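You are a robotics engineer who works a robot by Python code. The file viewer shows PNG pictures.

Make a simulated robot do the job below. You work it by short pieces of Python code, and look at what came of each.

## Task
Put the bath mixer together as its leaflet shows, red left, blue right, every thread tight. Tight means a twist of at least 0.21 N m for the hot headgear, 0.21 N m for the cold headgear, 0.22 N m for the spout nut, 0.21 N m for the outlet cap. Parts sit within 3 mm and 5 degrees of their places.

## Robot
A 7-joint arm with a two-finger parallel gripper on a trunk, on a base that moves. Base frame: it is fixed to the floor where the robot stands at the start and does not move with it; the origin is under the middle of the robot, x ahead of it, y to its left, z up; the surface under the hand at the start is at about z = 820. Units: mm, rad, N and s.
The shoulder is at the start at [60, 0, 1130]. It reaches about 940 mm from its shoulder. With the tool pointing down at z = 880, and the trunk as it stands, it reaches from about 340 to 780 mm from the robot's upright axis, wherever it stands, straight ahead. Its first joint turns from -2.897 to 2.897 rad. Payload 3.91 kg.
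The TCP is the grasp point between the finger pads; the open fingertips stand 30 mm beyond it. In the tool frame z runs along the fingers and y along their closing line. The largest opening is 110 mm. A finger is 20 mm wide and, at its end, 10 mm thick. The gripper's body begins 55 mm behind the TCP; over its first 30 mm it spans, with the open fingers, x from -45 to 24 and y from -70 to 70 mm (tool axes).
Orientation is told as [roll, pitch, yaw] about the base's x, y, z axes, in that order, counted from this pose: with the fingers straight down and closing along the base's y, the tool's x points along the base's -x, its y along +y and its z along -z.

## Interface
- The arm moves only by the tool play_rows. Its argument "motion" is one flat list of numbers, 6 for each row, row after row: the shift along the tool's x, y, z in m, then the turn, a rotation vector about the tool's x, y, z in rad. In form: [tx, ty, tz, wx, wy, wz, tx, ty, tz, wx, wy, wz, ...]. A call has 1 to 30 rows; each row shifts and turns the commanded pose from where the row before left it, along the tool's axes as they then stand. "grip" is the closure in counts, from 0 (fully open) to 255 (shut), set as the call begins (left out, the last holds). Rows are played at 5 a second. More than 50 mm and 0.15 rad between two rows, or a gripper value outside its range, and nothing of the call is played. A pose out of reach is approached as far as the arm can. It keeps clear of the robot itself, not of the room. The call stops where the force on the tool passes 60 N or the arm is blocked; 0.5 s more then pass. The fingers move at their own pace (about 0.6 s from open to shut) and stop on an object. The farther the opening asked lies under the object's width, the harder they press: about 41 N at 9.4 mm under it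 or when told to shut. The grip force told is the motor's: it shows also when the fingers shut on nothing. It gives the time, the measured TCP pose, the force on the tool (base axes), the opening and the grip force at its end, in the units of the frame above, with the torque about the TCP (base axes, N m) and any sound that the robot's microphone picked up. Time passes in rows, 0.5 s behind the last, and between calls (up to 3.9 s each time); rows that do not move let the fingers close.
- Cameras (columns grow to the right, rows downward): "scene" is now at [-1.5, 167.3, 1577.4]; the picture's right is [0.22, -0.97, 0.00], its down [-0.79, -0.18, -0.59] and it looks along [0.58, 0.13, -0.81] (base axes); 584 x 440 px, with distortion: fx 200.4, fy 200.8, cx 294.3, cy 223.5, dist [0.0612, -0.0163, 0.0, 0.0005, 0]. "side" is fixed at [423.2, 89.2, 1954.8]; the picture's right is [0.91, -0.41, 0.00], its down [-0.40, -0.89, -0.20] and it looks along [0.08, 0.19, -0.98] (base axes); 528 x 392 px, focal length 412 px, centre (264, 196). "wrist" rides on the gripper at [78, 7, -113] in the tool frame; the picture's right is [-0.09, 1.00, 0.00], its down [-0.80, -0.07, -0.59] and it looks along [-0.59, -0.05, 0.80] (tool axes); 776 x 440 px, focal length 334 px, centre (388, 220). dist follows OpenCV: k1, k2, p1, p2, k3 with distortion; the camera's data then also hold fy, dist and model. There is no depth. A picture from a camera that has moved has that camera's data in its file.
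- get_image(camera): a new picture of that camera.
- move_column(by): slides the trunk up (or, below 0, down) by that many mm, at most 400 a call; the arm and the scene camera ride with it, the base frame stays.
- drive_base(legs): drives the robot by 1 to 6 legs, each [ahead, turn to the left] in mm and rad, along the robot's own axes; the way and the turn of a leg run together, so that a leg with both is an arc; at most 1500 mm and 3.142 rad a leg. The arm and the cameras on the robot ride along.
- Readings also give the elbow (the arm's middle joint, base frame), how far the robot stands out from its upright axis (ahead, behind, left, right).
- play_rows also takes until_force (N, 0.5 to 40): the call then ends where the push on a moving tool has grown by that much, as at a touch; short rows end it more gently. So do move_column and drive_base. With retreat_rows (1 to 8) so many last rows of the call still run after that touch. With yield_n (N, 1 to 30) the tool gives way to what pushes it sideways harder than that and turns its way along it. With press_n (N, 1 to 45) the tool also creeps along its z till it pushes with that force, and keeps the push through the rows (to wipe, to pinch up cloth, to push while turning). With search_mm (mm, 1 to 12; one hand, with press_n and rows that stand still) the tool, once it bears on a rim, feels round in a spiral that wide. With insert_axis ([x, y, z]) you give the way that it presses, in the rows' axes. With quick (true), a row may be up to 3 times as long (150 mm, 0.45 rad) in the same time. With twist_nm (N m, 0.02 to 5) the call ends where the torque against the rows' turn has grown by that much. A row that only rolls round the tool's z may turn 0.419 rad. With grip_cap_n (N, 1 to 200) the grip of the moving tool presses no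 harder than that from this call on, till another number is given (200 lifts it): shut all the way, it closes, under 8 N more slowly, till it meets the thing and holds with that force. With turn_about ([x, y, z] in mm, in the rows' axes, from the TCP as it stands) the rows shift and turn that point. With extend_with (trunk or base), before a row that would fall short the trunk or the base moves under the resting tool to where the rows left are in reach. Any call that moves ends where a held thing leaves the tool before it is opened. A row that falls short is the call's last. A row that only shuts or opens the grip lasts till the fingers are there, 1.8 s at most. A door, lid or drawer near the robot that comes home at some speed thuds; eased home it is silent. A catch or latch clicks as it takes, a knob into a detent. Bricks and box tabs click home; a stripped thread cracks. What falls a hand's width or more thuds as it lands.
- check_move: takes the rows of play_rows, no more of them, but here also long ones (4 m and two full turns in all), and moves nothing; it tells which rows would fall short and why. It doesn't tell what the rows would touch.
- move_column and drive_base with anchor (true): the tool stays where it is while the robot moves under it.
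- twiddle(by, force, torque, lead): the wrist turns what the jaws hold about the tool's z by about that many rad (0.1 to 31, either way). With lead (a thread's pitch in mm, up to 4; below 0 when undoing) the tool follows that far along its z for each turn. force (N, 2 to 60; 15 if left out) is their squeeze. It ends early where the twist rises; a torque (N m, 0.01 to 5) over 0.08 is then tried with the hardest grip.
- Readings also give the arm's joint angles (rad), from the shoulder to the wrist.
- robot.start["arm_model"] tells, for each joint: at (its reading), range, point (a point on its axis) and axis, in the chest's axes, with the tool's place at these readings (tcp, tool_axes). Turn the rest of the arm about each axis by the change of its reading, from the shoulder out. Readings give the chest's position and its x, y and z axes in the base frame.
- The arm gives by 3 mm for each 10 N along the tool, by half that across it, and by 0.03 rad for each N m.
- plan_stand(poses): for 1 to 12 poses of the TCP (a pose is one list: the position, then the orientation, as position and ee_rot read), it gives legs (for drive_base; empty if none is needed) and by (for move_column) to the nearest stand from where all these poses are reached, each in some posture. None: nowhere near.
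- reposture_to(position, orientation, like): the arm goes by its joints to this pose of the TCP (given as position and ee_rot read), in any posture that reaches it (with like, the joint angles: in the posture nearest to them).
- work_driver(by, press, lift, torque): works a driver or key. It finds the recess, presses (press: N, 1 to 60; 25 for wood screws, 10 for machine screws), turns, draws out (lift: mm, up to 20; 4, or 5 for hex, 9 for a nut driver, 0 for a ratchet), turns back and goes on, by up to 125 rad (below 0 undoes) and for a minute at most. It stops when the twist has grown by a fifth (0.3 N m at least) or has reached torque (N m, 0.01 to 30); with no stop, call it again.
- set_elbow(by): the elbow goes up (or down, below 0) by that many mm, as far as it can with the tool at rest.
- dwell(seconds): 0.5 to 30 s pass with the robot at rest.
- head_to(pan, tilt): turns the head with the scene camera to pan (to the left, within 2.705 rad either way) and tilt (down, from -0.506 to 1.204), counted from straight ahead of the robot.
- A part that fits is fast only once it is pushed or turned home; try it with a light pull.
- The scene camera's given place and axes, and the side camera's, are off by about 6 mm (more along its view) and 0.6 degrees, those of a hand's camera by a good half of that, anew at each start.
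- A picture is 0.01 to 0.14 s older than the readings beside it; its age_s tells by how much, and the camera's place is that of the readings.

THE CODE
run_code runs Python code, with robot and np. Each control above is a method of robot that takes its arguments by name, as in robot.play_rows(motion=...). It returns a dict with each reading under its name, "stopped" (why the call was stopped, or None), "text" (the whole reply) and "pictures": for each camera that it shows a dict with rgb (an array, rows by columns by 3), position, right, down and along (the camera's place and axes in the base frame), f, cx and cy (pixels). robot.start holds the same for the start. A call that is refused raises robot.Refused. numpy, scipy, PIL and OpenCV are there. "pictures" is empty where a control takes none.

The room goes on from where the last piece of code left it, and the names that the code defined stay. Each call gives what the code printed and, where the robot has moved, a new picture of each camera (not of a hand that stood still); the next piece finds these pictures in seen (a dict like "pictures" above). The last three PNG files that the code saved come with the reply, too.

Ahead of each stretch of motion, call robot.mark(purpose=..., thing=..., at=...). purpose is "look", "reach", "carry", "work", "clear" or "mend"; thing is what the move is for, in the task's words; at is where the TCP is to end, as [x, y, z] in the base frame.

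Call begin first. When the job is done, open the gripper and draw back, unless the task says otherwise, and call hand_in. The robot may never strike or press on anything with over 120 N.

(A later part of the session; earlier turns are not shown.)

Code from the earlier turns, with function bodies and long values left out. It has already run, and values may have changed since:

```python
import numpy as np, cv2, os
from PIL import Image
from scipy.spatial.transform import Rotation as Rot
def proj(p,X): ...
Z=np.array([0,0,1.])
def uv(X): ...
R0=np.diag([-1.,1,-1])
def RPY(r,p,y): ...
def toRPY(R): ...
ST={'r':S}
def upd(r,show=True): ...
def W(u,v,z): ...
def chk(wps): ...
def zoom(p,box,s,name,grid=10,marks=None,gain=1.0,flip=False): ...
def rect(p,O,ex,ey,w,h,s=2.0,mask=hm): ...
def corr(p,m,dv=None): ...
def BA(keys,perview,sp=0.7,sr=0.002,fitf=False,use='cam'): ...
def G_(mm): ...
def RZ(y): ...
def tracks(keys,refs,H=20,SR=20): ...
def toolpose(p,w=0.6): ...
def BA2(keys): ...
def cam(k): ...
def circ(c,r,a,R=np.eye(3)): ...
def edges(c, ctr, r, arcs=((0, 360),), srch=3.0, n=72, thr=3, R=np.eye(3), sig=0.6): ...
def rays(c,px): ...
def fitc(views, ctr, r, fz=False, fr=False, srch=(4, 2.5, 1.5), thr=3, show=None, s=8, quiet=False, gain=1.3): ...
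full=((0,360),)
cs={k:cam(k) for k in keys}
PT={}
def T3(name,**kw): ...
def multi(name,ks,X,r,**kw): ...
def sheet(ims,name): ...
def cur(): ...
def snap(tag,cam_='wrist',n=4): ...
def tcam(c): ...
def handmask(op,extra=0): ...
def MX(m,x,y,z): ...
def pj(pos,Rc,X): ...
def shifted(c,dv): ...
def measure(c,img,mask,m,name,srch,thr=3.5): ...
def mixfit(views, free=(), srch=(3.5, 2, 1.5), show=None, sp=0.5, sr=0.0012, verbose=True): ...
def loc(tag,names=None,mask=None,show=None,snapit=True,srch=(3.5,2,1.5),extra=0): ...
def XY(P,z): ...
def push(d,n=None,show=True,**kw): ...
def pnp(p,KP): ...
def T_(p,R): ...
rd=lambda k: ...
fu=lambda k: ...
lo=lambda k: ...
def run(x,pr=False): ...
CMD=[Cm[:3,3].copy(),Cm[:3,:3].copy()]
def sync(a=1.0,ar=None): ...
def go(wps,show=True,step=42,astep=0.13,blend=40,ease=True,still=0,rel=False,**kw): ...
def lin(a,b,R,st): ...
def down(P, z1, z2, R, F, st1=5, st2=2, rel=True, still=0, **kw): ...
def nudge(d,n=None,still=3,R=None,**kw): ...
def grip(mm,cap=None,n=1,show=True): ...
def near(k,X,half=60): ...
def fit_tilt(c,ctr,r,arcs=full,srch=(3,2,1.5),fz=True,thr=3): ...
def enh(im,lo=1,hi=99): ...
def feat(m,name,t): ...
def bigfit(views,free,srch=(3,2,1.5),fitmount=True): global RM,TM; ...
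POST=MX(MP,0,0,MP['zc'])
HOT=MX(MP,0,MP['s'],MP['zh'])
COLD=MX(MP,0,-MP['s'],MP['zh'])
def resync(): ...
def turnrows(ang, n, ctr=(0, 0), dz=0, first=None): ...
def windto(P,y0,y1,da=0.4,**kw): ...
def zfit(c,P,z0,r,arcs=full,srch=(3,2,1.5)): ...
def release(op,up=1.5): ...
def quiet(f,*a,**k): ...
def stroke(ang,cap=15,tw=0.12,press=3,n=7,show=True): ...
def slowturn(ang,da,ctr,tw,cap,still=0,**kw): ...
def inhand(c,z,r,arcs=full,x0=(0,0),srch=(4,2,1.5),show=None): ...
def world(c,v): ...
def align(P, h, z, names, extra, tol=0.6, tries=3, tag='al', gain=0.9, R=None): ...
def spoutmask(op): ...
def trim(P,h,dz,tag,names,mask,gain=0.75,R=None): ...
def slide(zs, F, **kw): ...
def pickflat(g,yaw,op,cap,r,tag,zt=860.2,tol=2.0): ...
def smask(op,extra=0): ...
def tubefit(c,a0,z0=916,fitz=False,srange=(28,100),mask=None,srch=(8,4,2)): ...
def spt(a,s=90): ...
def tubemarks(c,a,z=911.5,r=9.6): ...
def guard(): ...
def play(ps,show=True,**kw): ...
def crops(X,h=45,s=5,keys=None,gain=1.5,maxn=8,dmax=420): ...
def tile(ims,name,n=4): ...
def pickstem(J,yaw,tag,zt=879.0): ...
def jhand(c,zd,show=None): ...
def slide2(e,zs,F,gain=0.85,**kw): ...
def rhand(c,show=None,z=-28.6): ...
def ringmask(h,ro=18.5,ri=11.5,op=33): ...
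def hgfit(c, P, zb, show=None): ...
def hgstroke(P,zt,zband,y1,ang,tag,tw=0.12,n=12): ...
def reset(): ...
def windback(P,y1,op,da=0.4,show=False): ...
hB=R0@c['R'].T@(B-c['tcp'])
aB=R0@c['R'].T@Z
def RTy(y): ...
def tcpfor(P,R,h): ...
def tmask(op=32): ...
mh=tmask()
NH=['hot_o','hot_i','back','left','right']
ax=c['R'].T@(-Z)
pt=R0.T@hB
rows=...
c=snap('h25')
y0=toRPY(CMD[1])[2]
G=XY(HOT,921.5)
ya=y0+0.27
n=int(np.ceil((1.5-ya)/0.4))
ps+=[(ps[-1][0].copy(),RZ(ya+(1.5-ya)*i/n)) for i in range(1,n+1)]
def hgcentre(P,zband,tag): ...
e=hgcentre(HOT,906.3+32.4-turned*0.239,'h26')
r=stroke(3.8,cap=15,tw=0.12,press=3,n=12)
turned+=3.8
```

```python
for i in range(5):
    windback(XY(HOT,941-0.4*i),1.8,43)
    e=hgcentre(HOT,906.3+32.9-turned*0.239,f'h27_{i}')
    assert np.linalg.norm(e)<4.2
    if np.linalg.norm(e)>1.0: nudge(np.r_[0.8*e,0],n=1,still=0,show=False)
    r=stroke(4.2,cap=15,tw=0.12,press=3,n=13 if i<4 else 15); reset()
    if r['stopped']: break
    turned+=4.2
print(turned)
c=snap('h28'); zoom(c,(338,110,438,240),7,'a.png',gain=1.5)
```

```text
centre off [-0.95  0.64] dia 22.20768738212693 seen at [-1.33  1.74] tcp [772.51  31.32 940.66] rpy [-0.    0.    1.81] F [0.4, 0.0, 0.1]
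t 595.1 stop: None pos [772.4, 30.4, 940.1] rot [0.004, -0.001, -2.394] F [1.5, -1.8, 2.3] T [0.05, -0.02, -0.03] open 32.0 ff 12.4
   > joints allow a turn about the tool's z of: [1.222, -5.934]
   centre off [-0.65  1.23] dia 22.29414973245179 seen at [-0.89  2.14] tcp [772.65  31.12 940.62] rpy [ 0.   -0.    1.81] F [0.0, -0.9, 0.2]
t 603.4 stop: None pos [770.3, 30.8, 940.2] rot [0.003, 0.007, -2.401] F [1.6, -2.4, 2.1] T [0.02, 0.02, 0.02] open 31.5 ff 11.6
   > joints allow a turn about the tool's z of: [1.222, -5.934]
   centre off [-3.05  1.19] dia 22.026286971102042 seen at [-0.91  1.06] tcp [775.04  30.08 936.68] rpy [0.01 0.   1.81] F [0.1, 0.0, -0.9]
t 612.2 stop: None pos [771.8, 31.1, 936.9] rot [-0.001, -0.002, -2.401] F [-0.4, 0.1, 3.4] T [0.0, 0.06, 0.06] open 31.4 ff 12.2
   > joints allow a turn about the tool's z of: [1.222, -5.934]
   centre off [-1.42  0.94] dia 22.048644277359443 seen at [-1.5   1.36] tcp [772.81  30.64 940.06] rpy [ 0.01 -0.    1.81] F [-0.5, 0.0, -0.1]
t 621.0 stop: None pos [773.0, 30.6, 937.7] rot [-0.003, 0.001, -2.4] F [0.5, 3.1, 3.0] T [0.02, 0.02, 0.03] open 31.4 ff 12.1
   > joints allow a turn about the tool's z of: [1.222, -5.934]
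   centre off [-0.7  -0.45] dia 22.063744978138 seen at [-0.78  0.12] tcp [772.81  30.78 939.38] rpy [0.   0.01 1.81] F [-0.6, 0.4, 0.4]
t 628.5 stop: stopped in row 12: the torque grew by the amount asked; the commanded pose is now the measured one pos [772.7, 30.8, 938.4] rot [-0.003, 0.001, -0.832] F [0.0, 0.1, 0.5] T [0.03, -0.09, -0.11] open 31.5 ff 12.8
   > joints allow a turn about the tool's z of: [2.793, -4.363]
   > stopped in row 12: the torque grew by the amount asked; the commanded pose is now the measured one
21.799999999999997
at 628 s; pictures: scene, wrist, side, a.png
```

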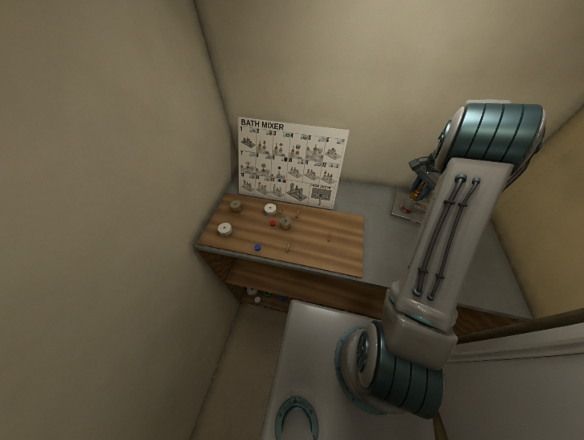

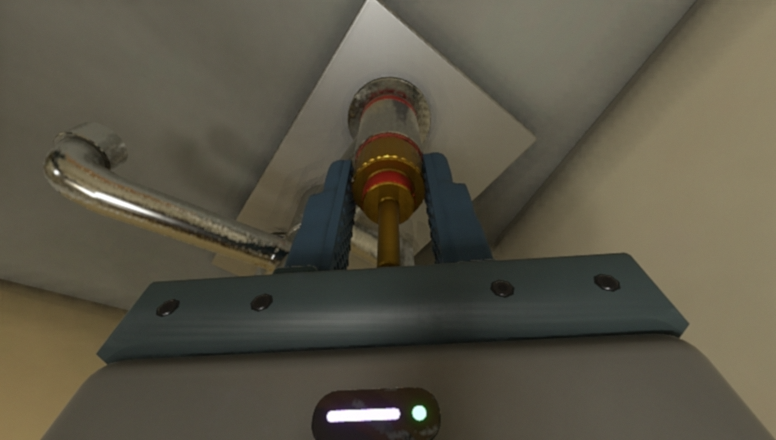

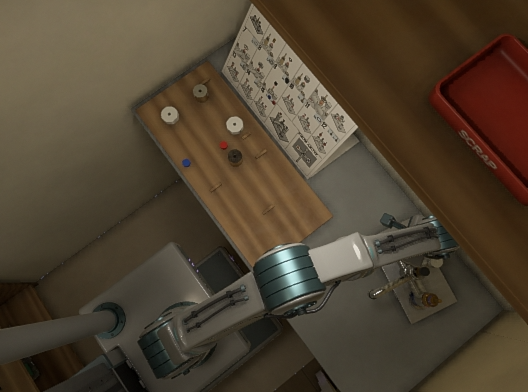

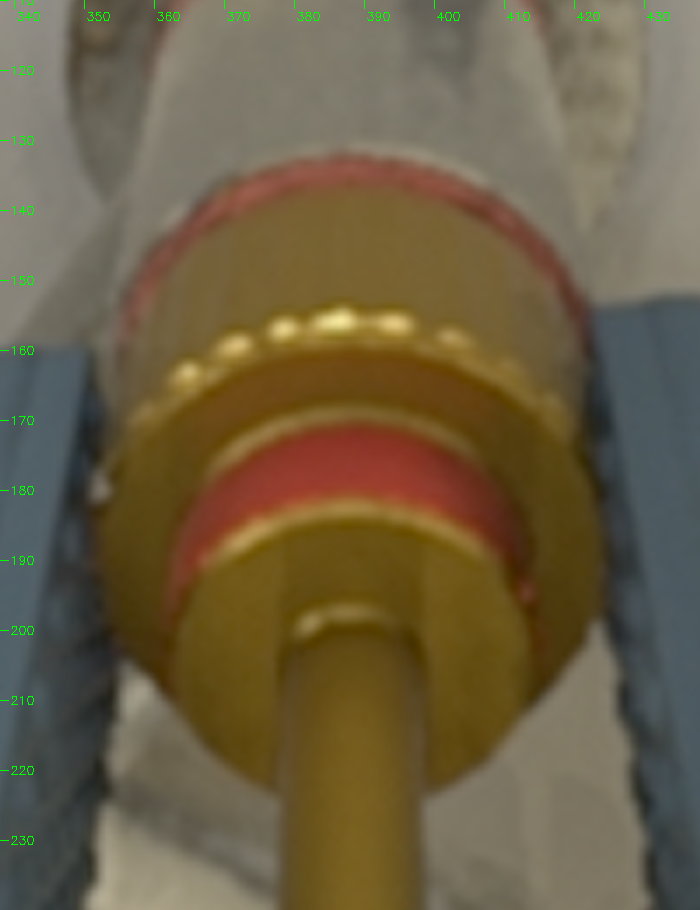

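```python
r=upd(robot.play_rows(motion=[0.]*12,grip=255,grip_cap_n=35)); T0=r['torque'][2]; y0=r['ee_rot'][2]
r=slowturn(1.0,0.04,(0,0),0.35-float(np.clip(T0,-0.05,0.05)),35); reset(); print('turned',y0-r['ee_rot'][2])
tile(crops(np.array([485.6,435.2,850.]),h=75,s=3,maxn=4)+crops(np.array([473.8,657.6,850.]),h=75,s=3,maxn=4)+crops(np.array([524.5,525.8,845.]),h=75,s=3,maxn=4)+crops(np.array([366.1,633.1,845.]),h=75,s=3,maxn=4),'a.png',4)
c=cs['L3']; Image.fromarray(np.hstack([zoom(c,(440,15,700,140),5,None,grid=0,flip=True),zoom(c,(285,40,420,165),5,None,grid=0,flip=True)])).save('b.png')
```

```text
t 629.0 stop: None pos [772.7, 30.8, 938.4] rot [-0.002, 0.001, -0.828] F [-0.1, -0.1, 1.2] T [0.08, -0.05, 0.06] open 31.2 ff 31.7
   > mean force: [-0.7, -0.59, 0.74]
   > joints allow a turn about the tool's z of: [2.793, -4.363]
t 632.5 stop: stopped in row 9: the torque grew by the amount asked; the commanded pose is now the measured one pos [772.6, 30.6, 938.4] rot [-0.003, 0.004, -1.098] F [-0.1, -1.5, 0.1] T [0.12, -0.38, -0.01] open 31.2 ff 31.8
   > joints allow a turn about the tool's z of: [2.618, -4.712]
   > stopped in row 9: the torque grew by the amount asked; the commanded pose is now the measured one
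turned 0.27000000000000013
[('y2', 139), ('y3', 139), ('n2', 170), ('n3', 171), ('y1', 174), ('y1c', 174), ('s2', 181), ('s3', 181), ('b2a', 190), ('b2b', 191), ('n1', 195), ('j9b', 199), ('j9a', 199), ('a1', 200), ('b1', 206), ('s1', 216), ('j8', 218), ('g2', 224), ('g3', 225), ('g4', 225), ('g1', 236), ('k1', 256)]
[('h18', 120), ('h19', 121), ('h17', 134), ('c2', 172), ('c3', 173), ('h16', 191), ('c1', 200), ('j8', 244), ('y1c', 304), ('y1', 304)]
[('c2', 145), ('c3', 145), ('j2a', 172), ('j2b', 174), ('c1', 179), ('y2', 194), ('y3', 195), ('j1', 195), ('y1c', 221), ('y1', 221), ('L3', 225), ('n1', 264), ('s1', 286)]
[('h18', 131), ('h19', 132), ('h17', 144), ('j9b', 186), ('j9a', 186), ('h16', 197), ('j8', 207)]
at 632 s; pictures: scene, wrist, side, a.png, b.png
```

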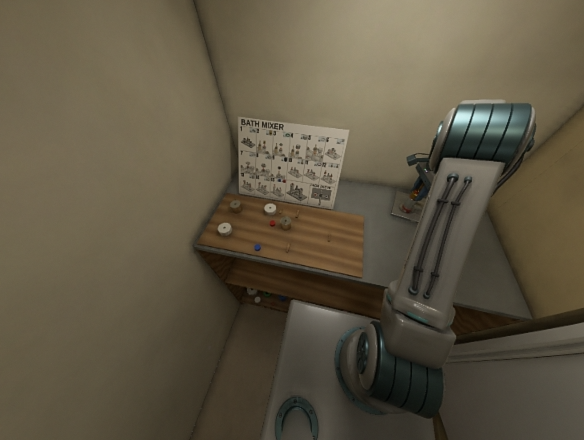

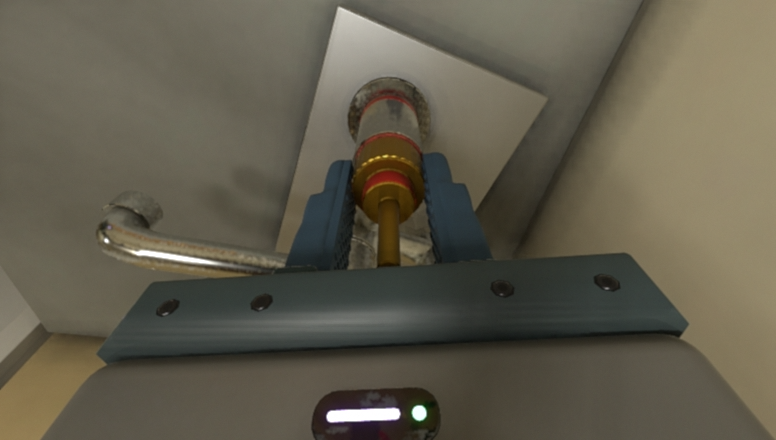

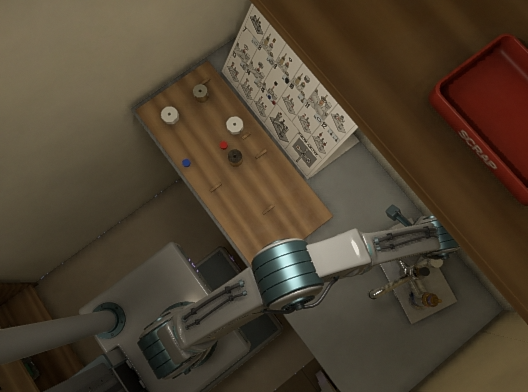

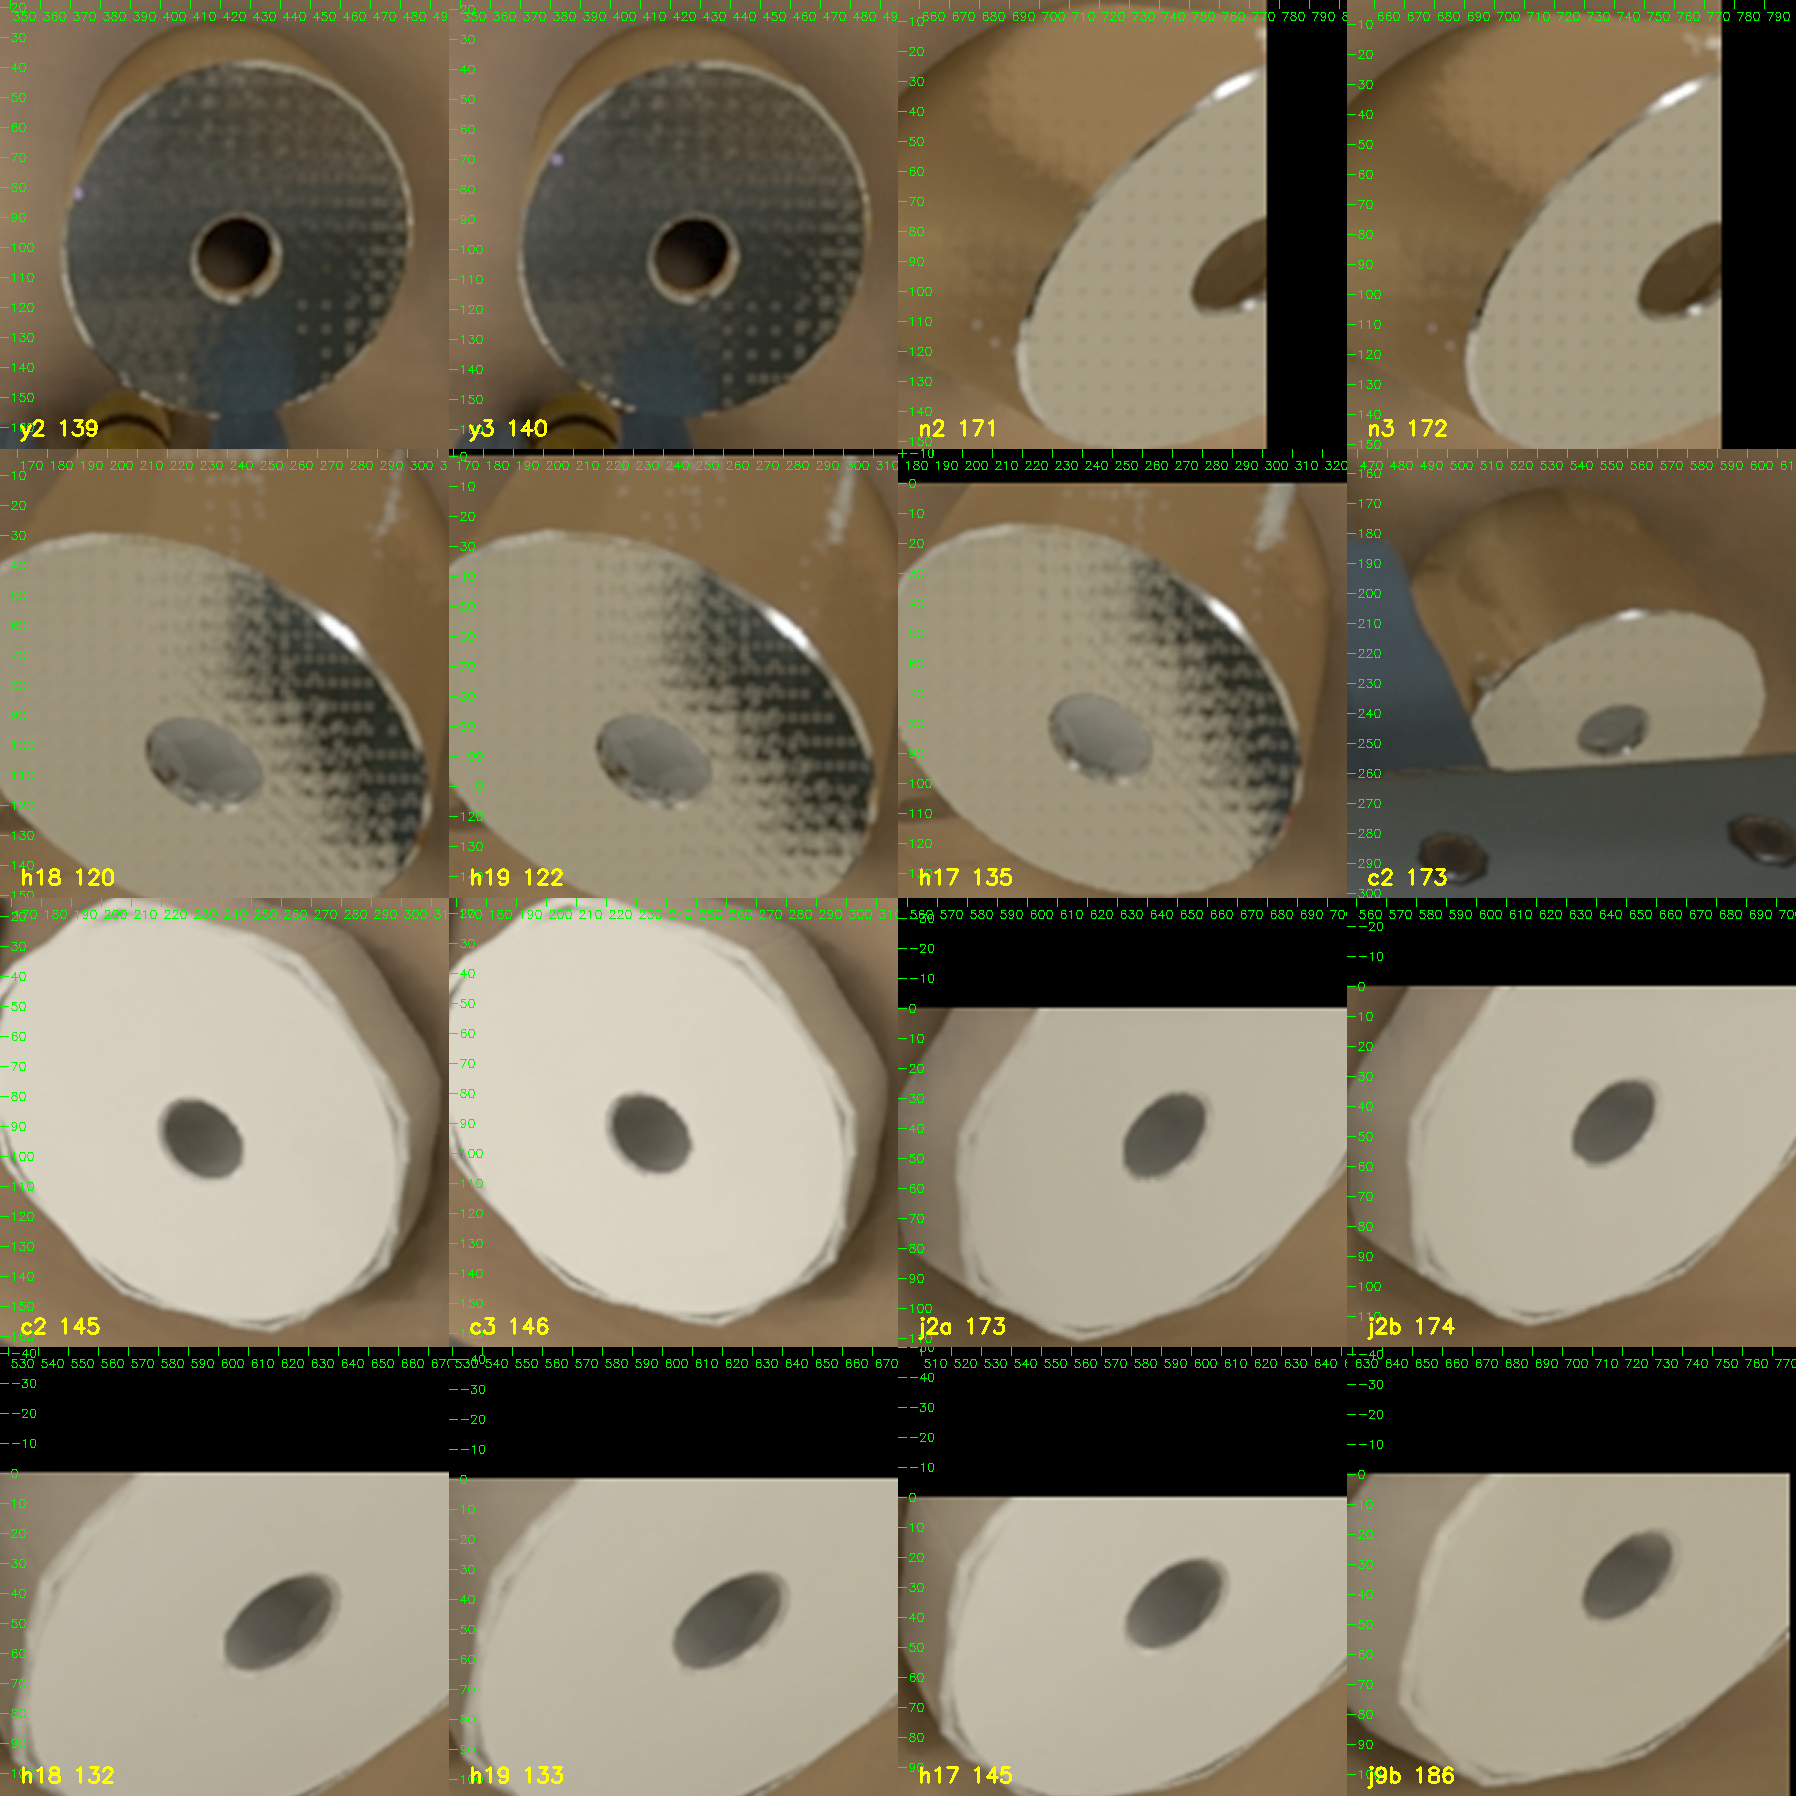

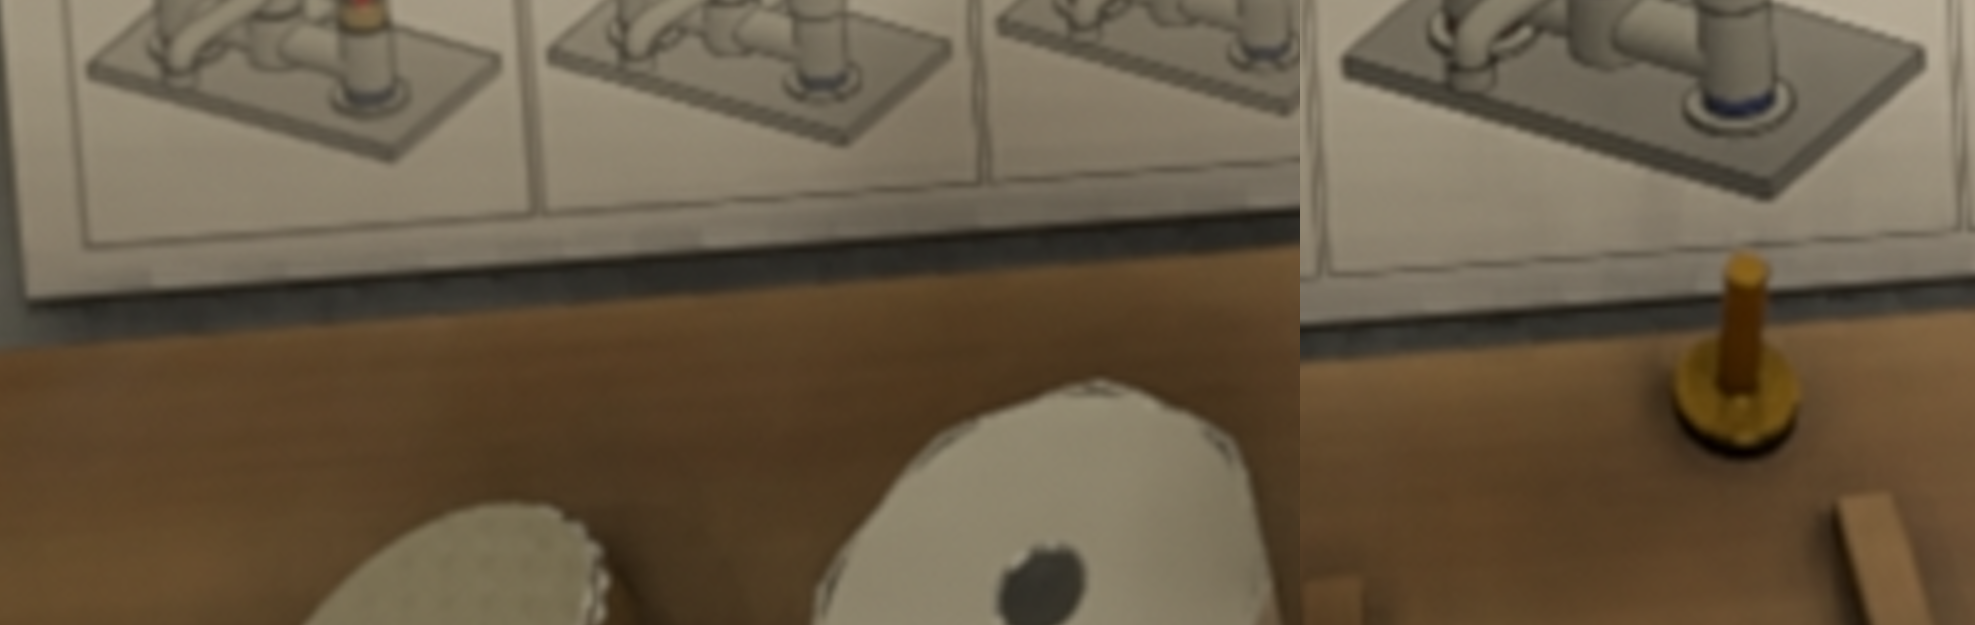

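```python
rv=cur()[1].T@np.array([0.002,-0.006,0.]); r=upd(robot.play_rows(motion=[0.,0.,0.]+[float(a) for a in rv]+[0.]*12)); T0=r['torque'][2]; y0=r['ee_rot'][2]
r=slowturn(0.6,0.03,(0,0),0.37-float(np.clip(T0,-0.08,0.08)),35); reset(); print('turned',y0-r['ee_rot'][2])
```

```text
t 633.5 stop: None pos [772.6, 30.6, 938.4] rot [0.002, 0.0, -1.092] F [0.7, -0.7, 0.3] T [-0.11, 0.1, -0.06] open 31.2 ff 32.1
   > mean force: [0.57, -0.27, -0.09]
   > joints allow a turn about the tool's z of: [2.618, -4.712]
t 636.8 stop: stopped in row 8: the torque grew by the amount asked; the commanded pose is now the measured one pos [772.5, 30.6, 938.5] rot [0.002, 0.003, -1.268] F [-1.4, 0.1, -0.2] T [0.05, 0.17, -0.2] open 31.2 ff 31.6
   > joints allow a turn about the tool's z of: [2.443, -4.887]
   > stopped in row 8: the torque grew by the amount asked; the commanded pose is now the measured one
turned 0.17599999999999993
at 637 s; pictures: scene, wrist, side
```

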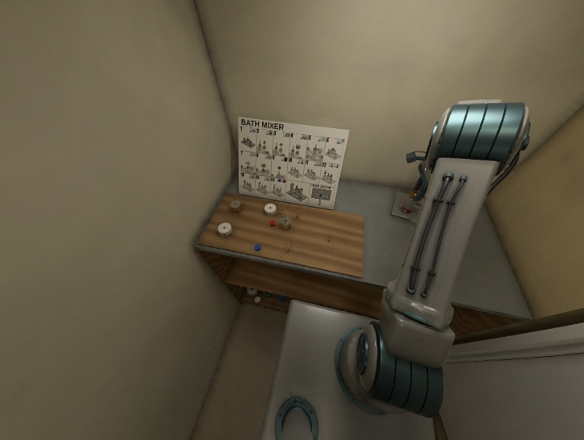

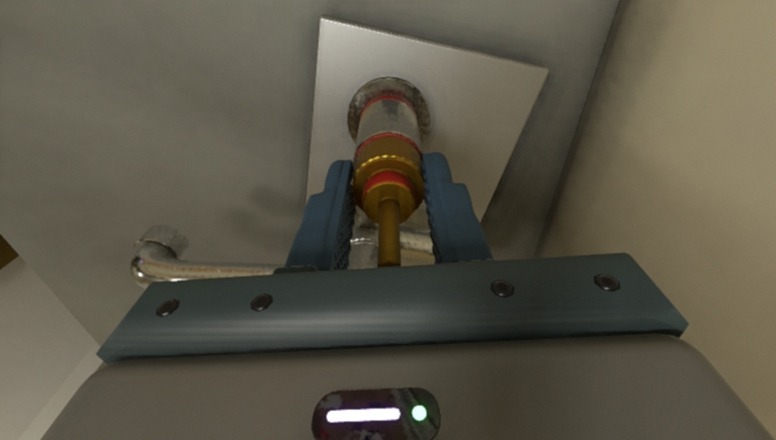

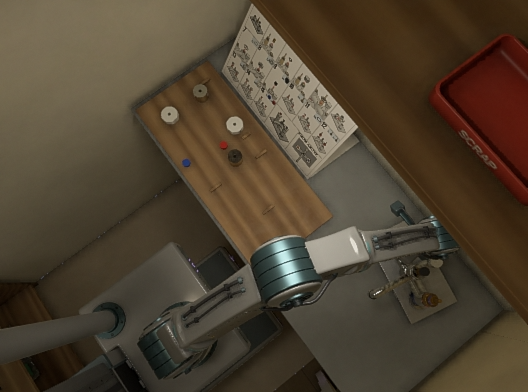

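```python
c=cs['L3']; a=zoom(c,(410,95,700,220),6,None,grid=0,flip=True,gain=1.2); b=zoom(c,(285,115,420,225),6,None,grid=0,flip=True,gain=1.2)
c=cs['j1']; d=zoom(c,(480,160,776,260),6,None,grid=0,flip=True,gain=1.2)
sheet([a,b,d],'b.png')
i1=multi('sh1',{'j9b':full,'j8':full,'k1':full,'s1':full,'a1':full},[485.6,435.2,864.5],20)
i2=multi('sh1h',{'j9b':full,'j8':full,'k1':full,'s1':full,'y2':full},PT['sh1'][:3],4.5,srch=(3,2,1.5))
i3=multi('sh2',{'h16':full,'h17':full,'c1':full,'j8':full},[473.8,657.6,864.5],20,srch=(6,3,1.5))
i4=multi('hd1h',{'c2':full,'j2a':full,'c1':full,'j1':full},[524.5,525.8,854],4.5)
i5=multi('hd2h',{'h16':full,'h17':full,'j9b':full,'j8':full},[366.1,633.1,854],4.5,srch=(6,3,1.5))
sheet([i1,i2,i3,i4,i5],'a.png')
for k in ('sh1','sh2','hd1h','hd2h'): print(k,uv(PT[k][:3]))
```

```text
sh1: circle [485.07 435.07 865.76] dia 40.34 med res px 0.49 [67, 68, 63, 66, 35]
sh1h: circle [485.23 434.88 865.39] dia 9.23 med res px 0.33 [72, 72, 72, 72, 49]
sh2: circle [472.46 657.5  864.62] dia 40.52 med res px 0.54 [56, 44, 55, 39]
hd1h: circle [524.1  525.96 853.16] dia 9.07 med res px 0.49 [66, 49, 61, 21]
hd2h: circle [364.73 632.1  854.47] dia 9.15 med res px 0.4 [27, 70, 38, 72]
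sh1 [570.54 314.74]
sh2 [608.31 534.3 ]
hd1h [629.03 394.52]
hd2h [497.63 533.8 ]
at 637 s; pictures: t.png, a.png
```

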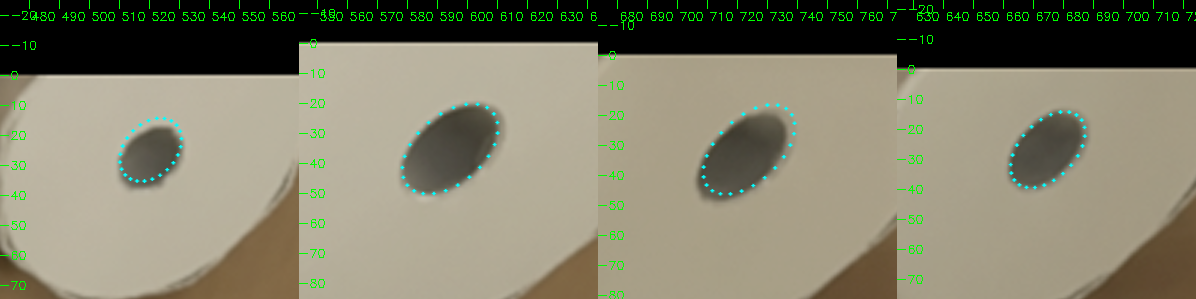

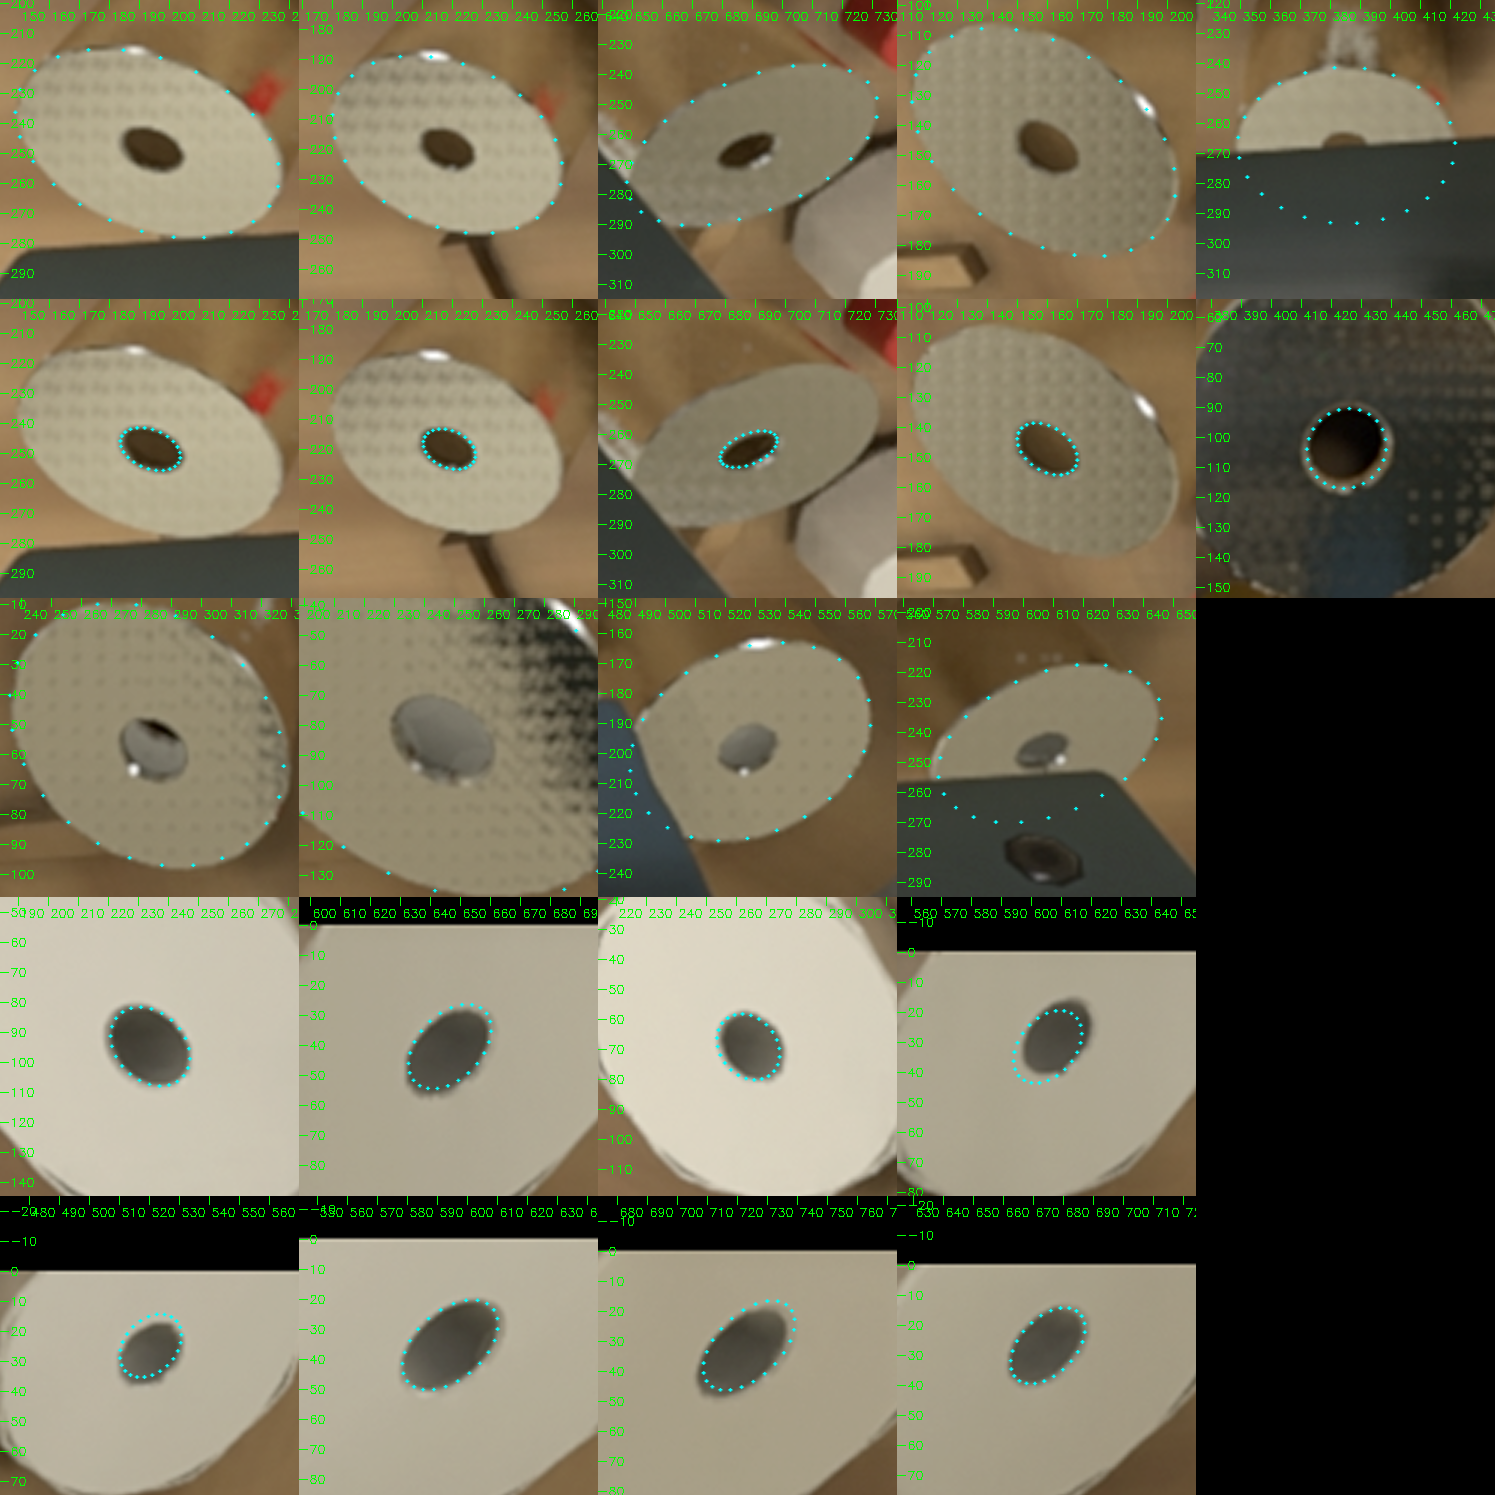

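```python
for k in ('h20','h22','h24'):
    c=cs[k]; print(k,[proj(c,XY(COLD,z)).round(1) for z in (966,970,974)])
c=cs['h20']; zfit(c,COLD,970,3.9,srch=(5,3,1.5))
c=cs['L3']; a=zoom(c,(410,95,700,220),6,None,grid=0,flip=True,gain=1.2); b=zoom(c,(285,115,420,225),6,None,grid=0,flip=True,gain=1.2)
c=cs['j1']; d=zoom(c,(480,160,776,260),6,None,grid=0,flip=True,gain=1.2)
sheet([a,b,d],'b.png')
```

```text
h20 [array([ 11.7, 220.8]), array([  5.2, 229.2]), array([ -1.6, 238. ])]
h22 [array([-31.6, 256.8]), array([-39.8, 266.8]), array([-48.3, 277.1])]
h24 [array([-32.4, 263.9]), array([-40.7, 274.1]), array([-49.3, 284.7])]
   top if centred [ 774.11 -120.27  970.98] dia 9.02
at 637 s; pictures: none, as the robot has not moved
```

View b.png

```text
The path b.png is not an absolute path, it should start with `/`. Maybe you meant /b.png?
```

```python
import os
sheet([a,b,d],'leaf.png'); print(os.getcwd(), a.shape,b.shape,d.shape)
```

```text
/workdir/runs/start0 (750, 1740, 3) (660, 810, 3) (600, 1776, 3)
at 637 s; pictures: none, as the robot has not moved
```

View /workdir/runs/start0/leaf.png

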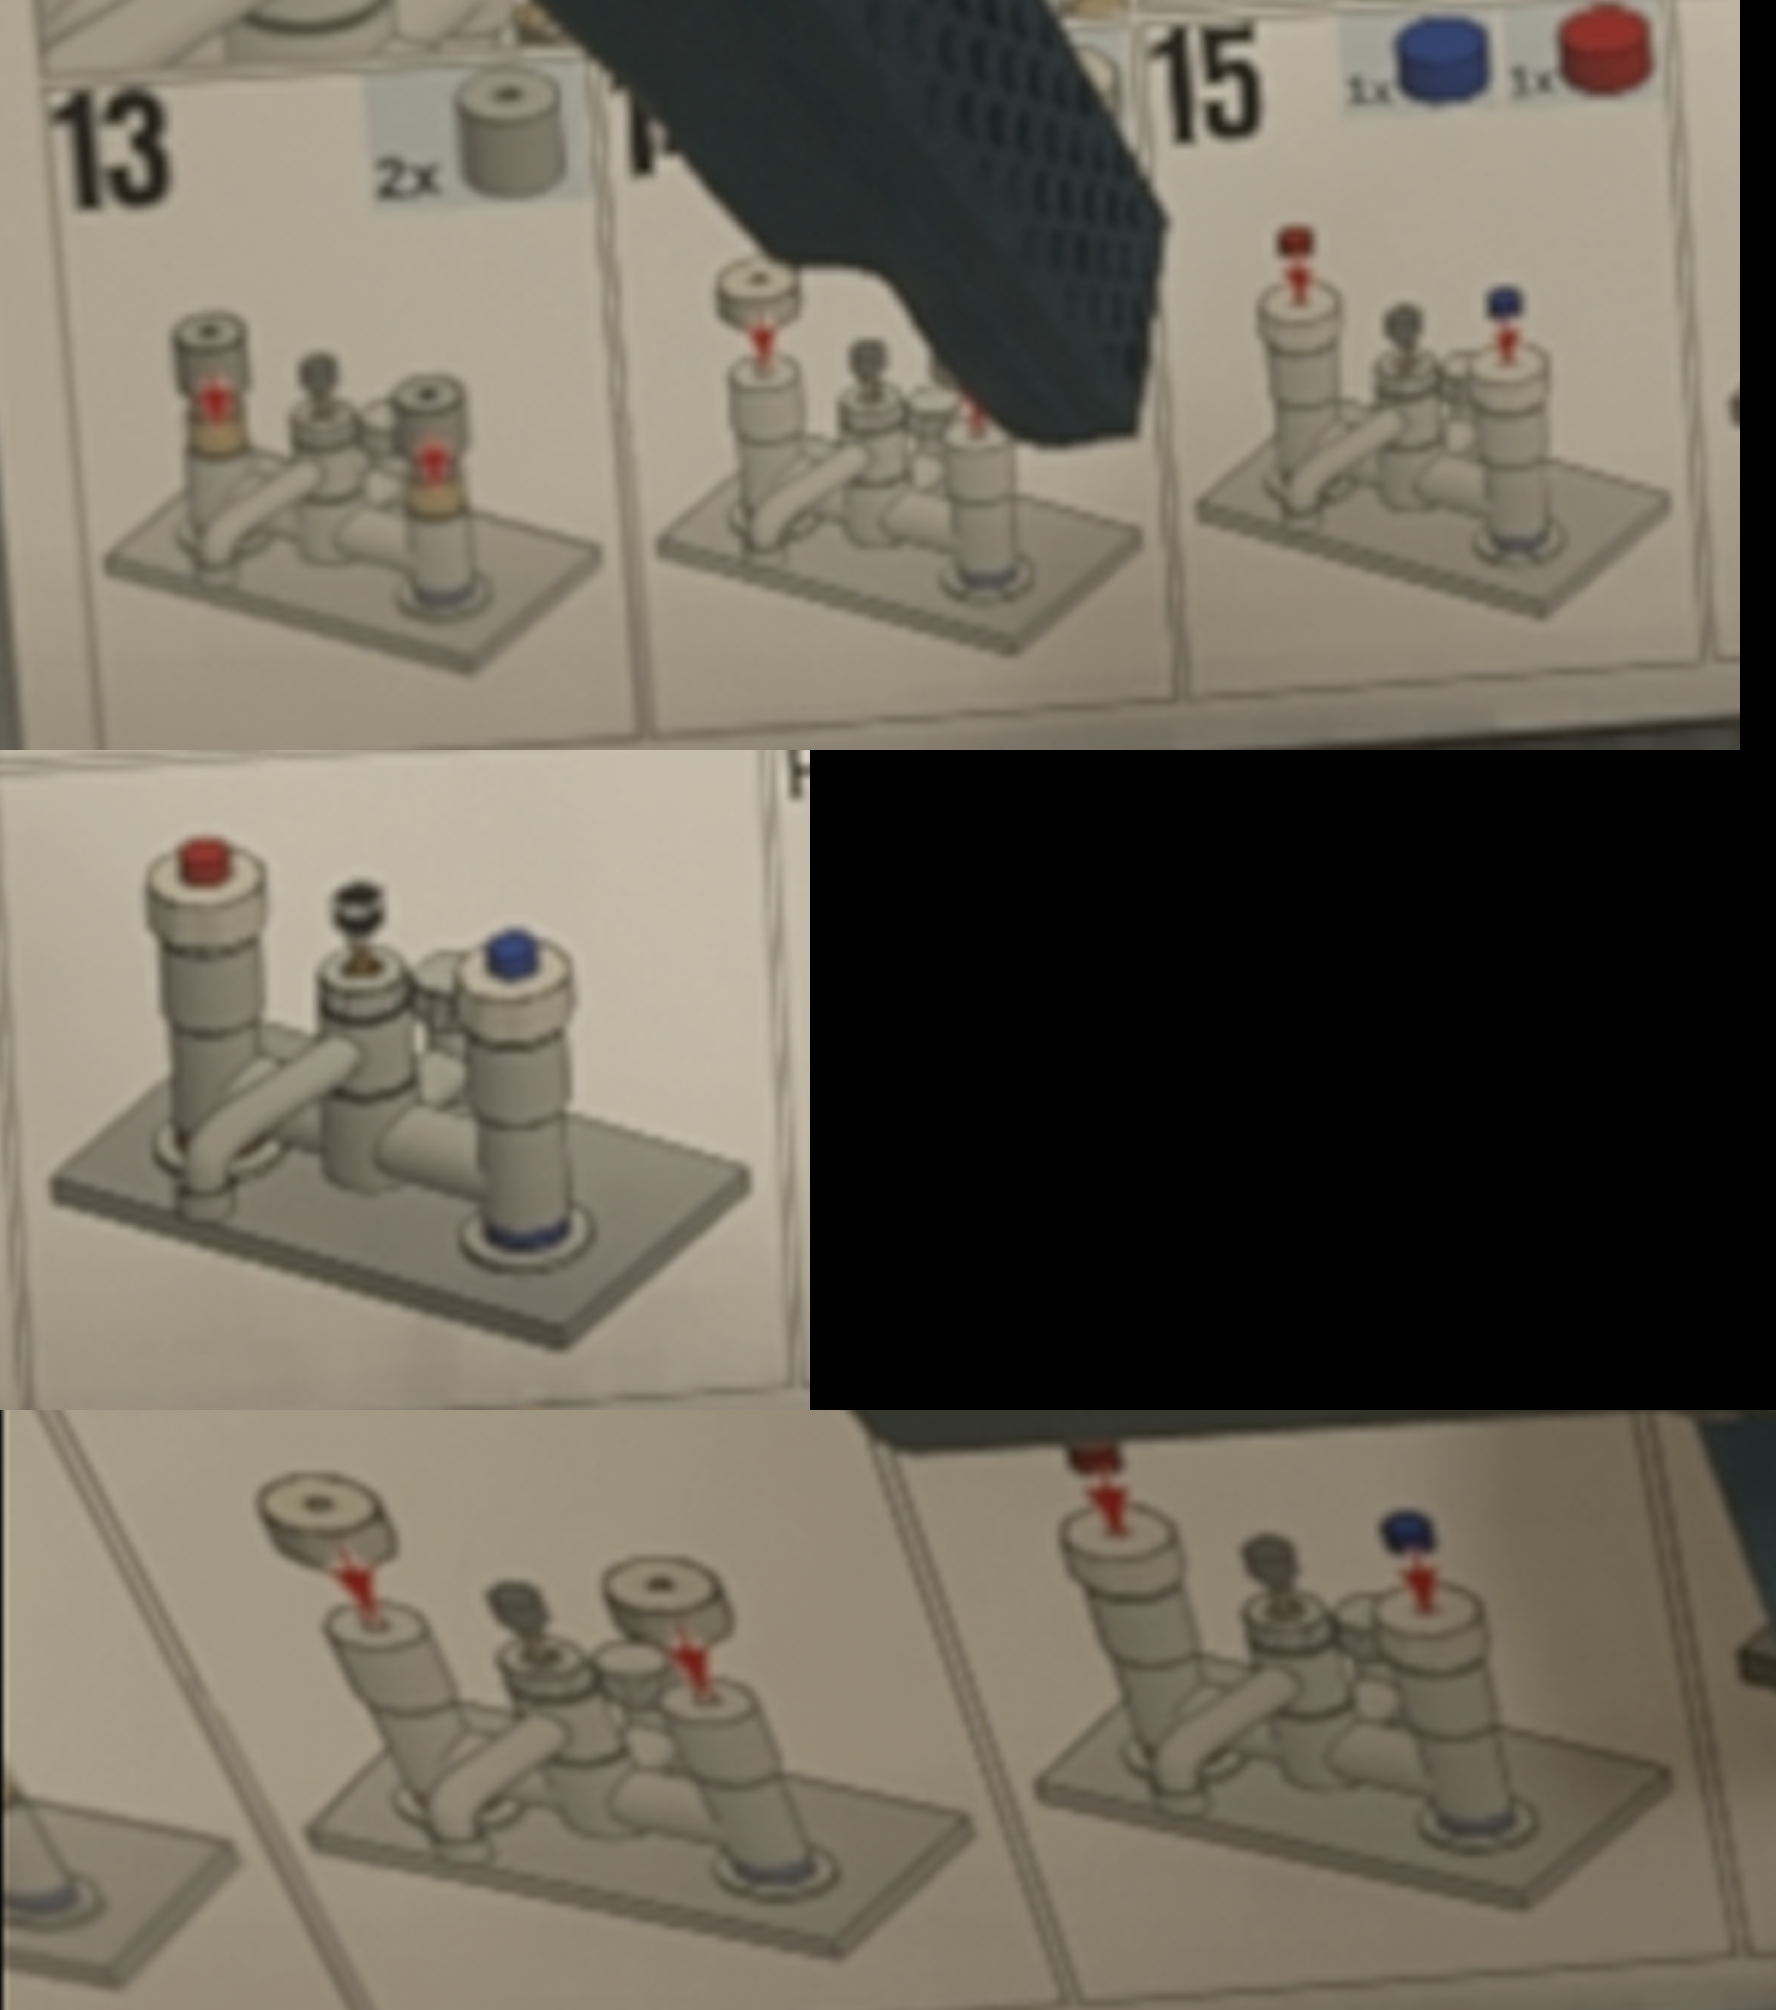

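```python
robot.mark(purpose='clear',thing='hot headgear',at=[float(HOT[0]),float(HOT[1]),1015])
nudge([0,0,0],n=1,still=0,grip=G_(48),show=False)
r=go([(XY(HOT,960),RZ(-1.1)),(XY(HOT,1018),RZ(0.1))],step=20,blend=10,astep=0.135,grip=G_(54))
ks=['r13','r6','j7','j14','h4','r10']
i1=multi('knobtop',{k:full for k in ['r13','r6','j7','j14','h4']},XY(POST,976),10.8,srch=(4,2,1.5)); print(PT['knobtop'][:3]-POST)
i2=multi('hot_f',{k:near(k,HOT,95) for k in ['r13','j7','k4','k5','j3']},XY(HOT,836),26,srch=(6,3,1.5)); print(PT['hot_f'][:3]-HOT)
i3=multi('cold_f',{k:near(k,COLD,95) for k in ['r6','j14','k4','k5','j10']},XY(COLD,836),26,srch=(6,3,1.5)); print(PT['cold_f'][:3]-COLD)
sheet([i1,i2,i3],'c1.png')
c=loc('u1',names=['back','left','right','tt'],mask=handmask(54),show='c2.png')
```

```text
t 640.6 stop: None pos [771.0, 29.8, 1017.3] rot [0.002, -0.003, 0.109] F [-0.7, -0.4, -0.8] T [-0.01, 0.0, 0.01] open 53.8 ff 0.1
   > joints allow a turn about the tool's z of: [3.665, -3.316]
   meas-aim [-1.89 -0.41 -0.7 ] [ 2.3  -2.78  9.  ] q [0.225, 0.618, -0.066, 1.339, 0.044, 1.185, -0.178]
knobtop: circle [773.81 -44.88 976.15] dia 21.75 med res px 0.27 [68, 66, 65, 62, 60]
[-0.   -0.11 84.56]
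hot_f: circle [773.3   30.44 833.9 ] dia 54.66 med res px 0.13 [36, 33, 31, 31, 33]
[  0.41   0.23 -72.9 ]
cold_f: circle [ 774.23 -119.7   834.21] dia 53.12 med res px 0.29 [34, 36, 31, 33, 36]
[ -0.49   0.06 -72.59]
n 246 med px 0.12
   u1 [ 0.74 -0.04  0.52 -0.21  0.41  0.3 ]
   tcp [ 771.83   29.5  1018.03] rpy mrad [  2.28  -1.85 109.27]
at 641 s; pictures: scene, wrist, side, t.png, c1.png, c2.png
```

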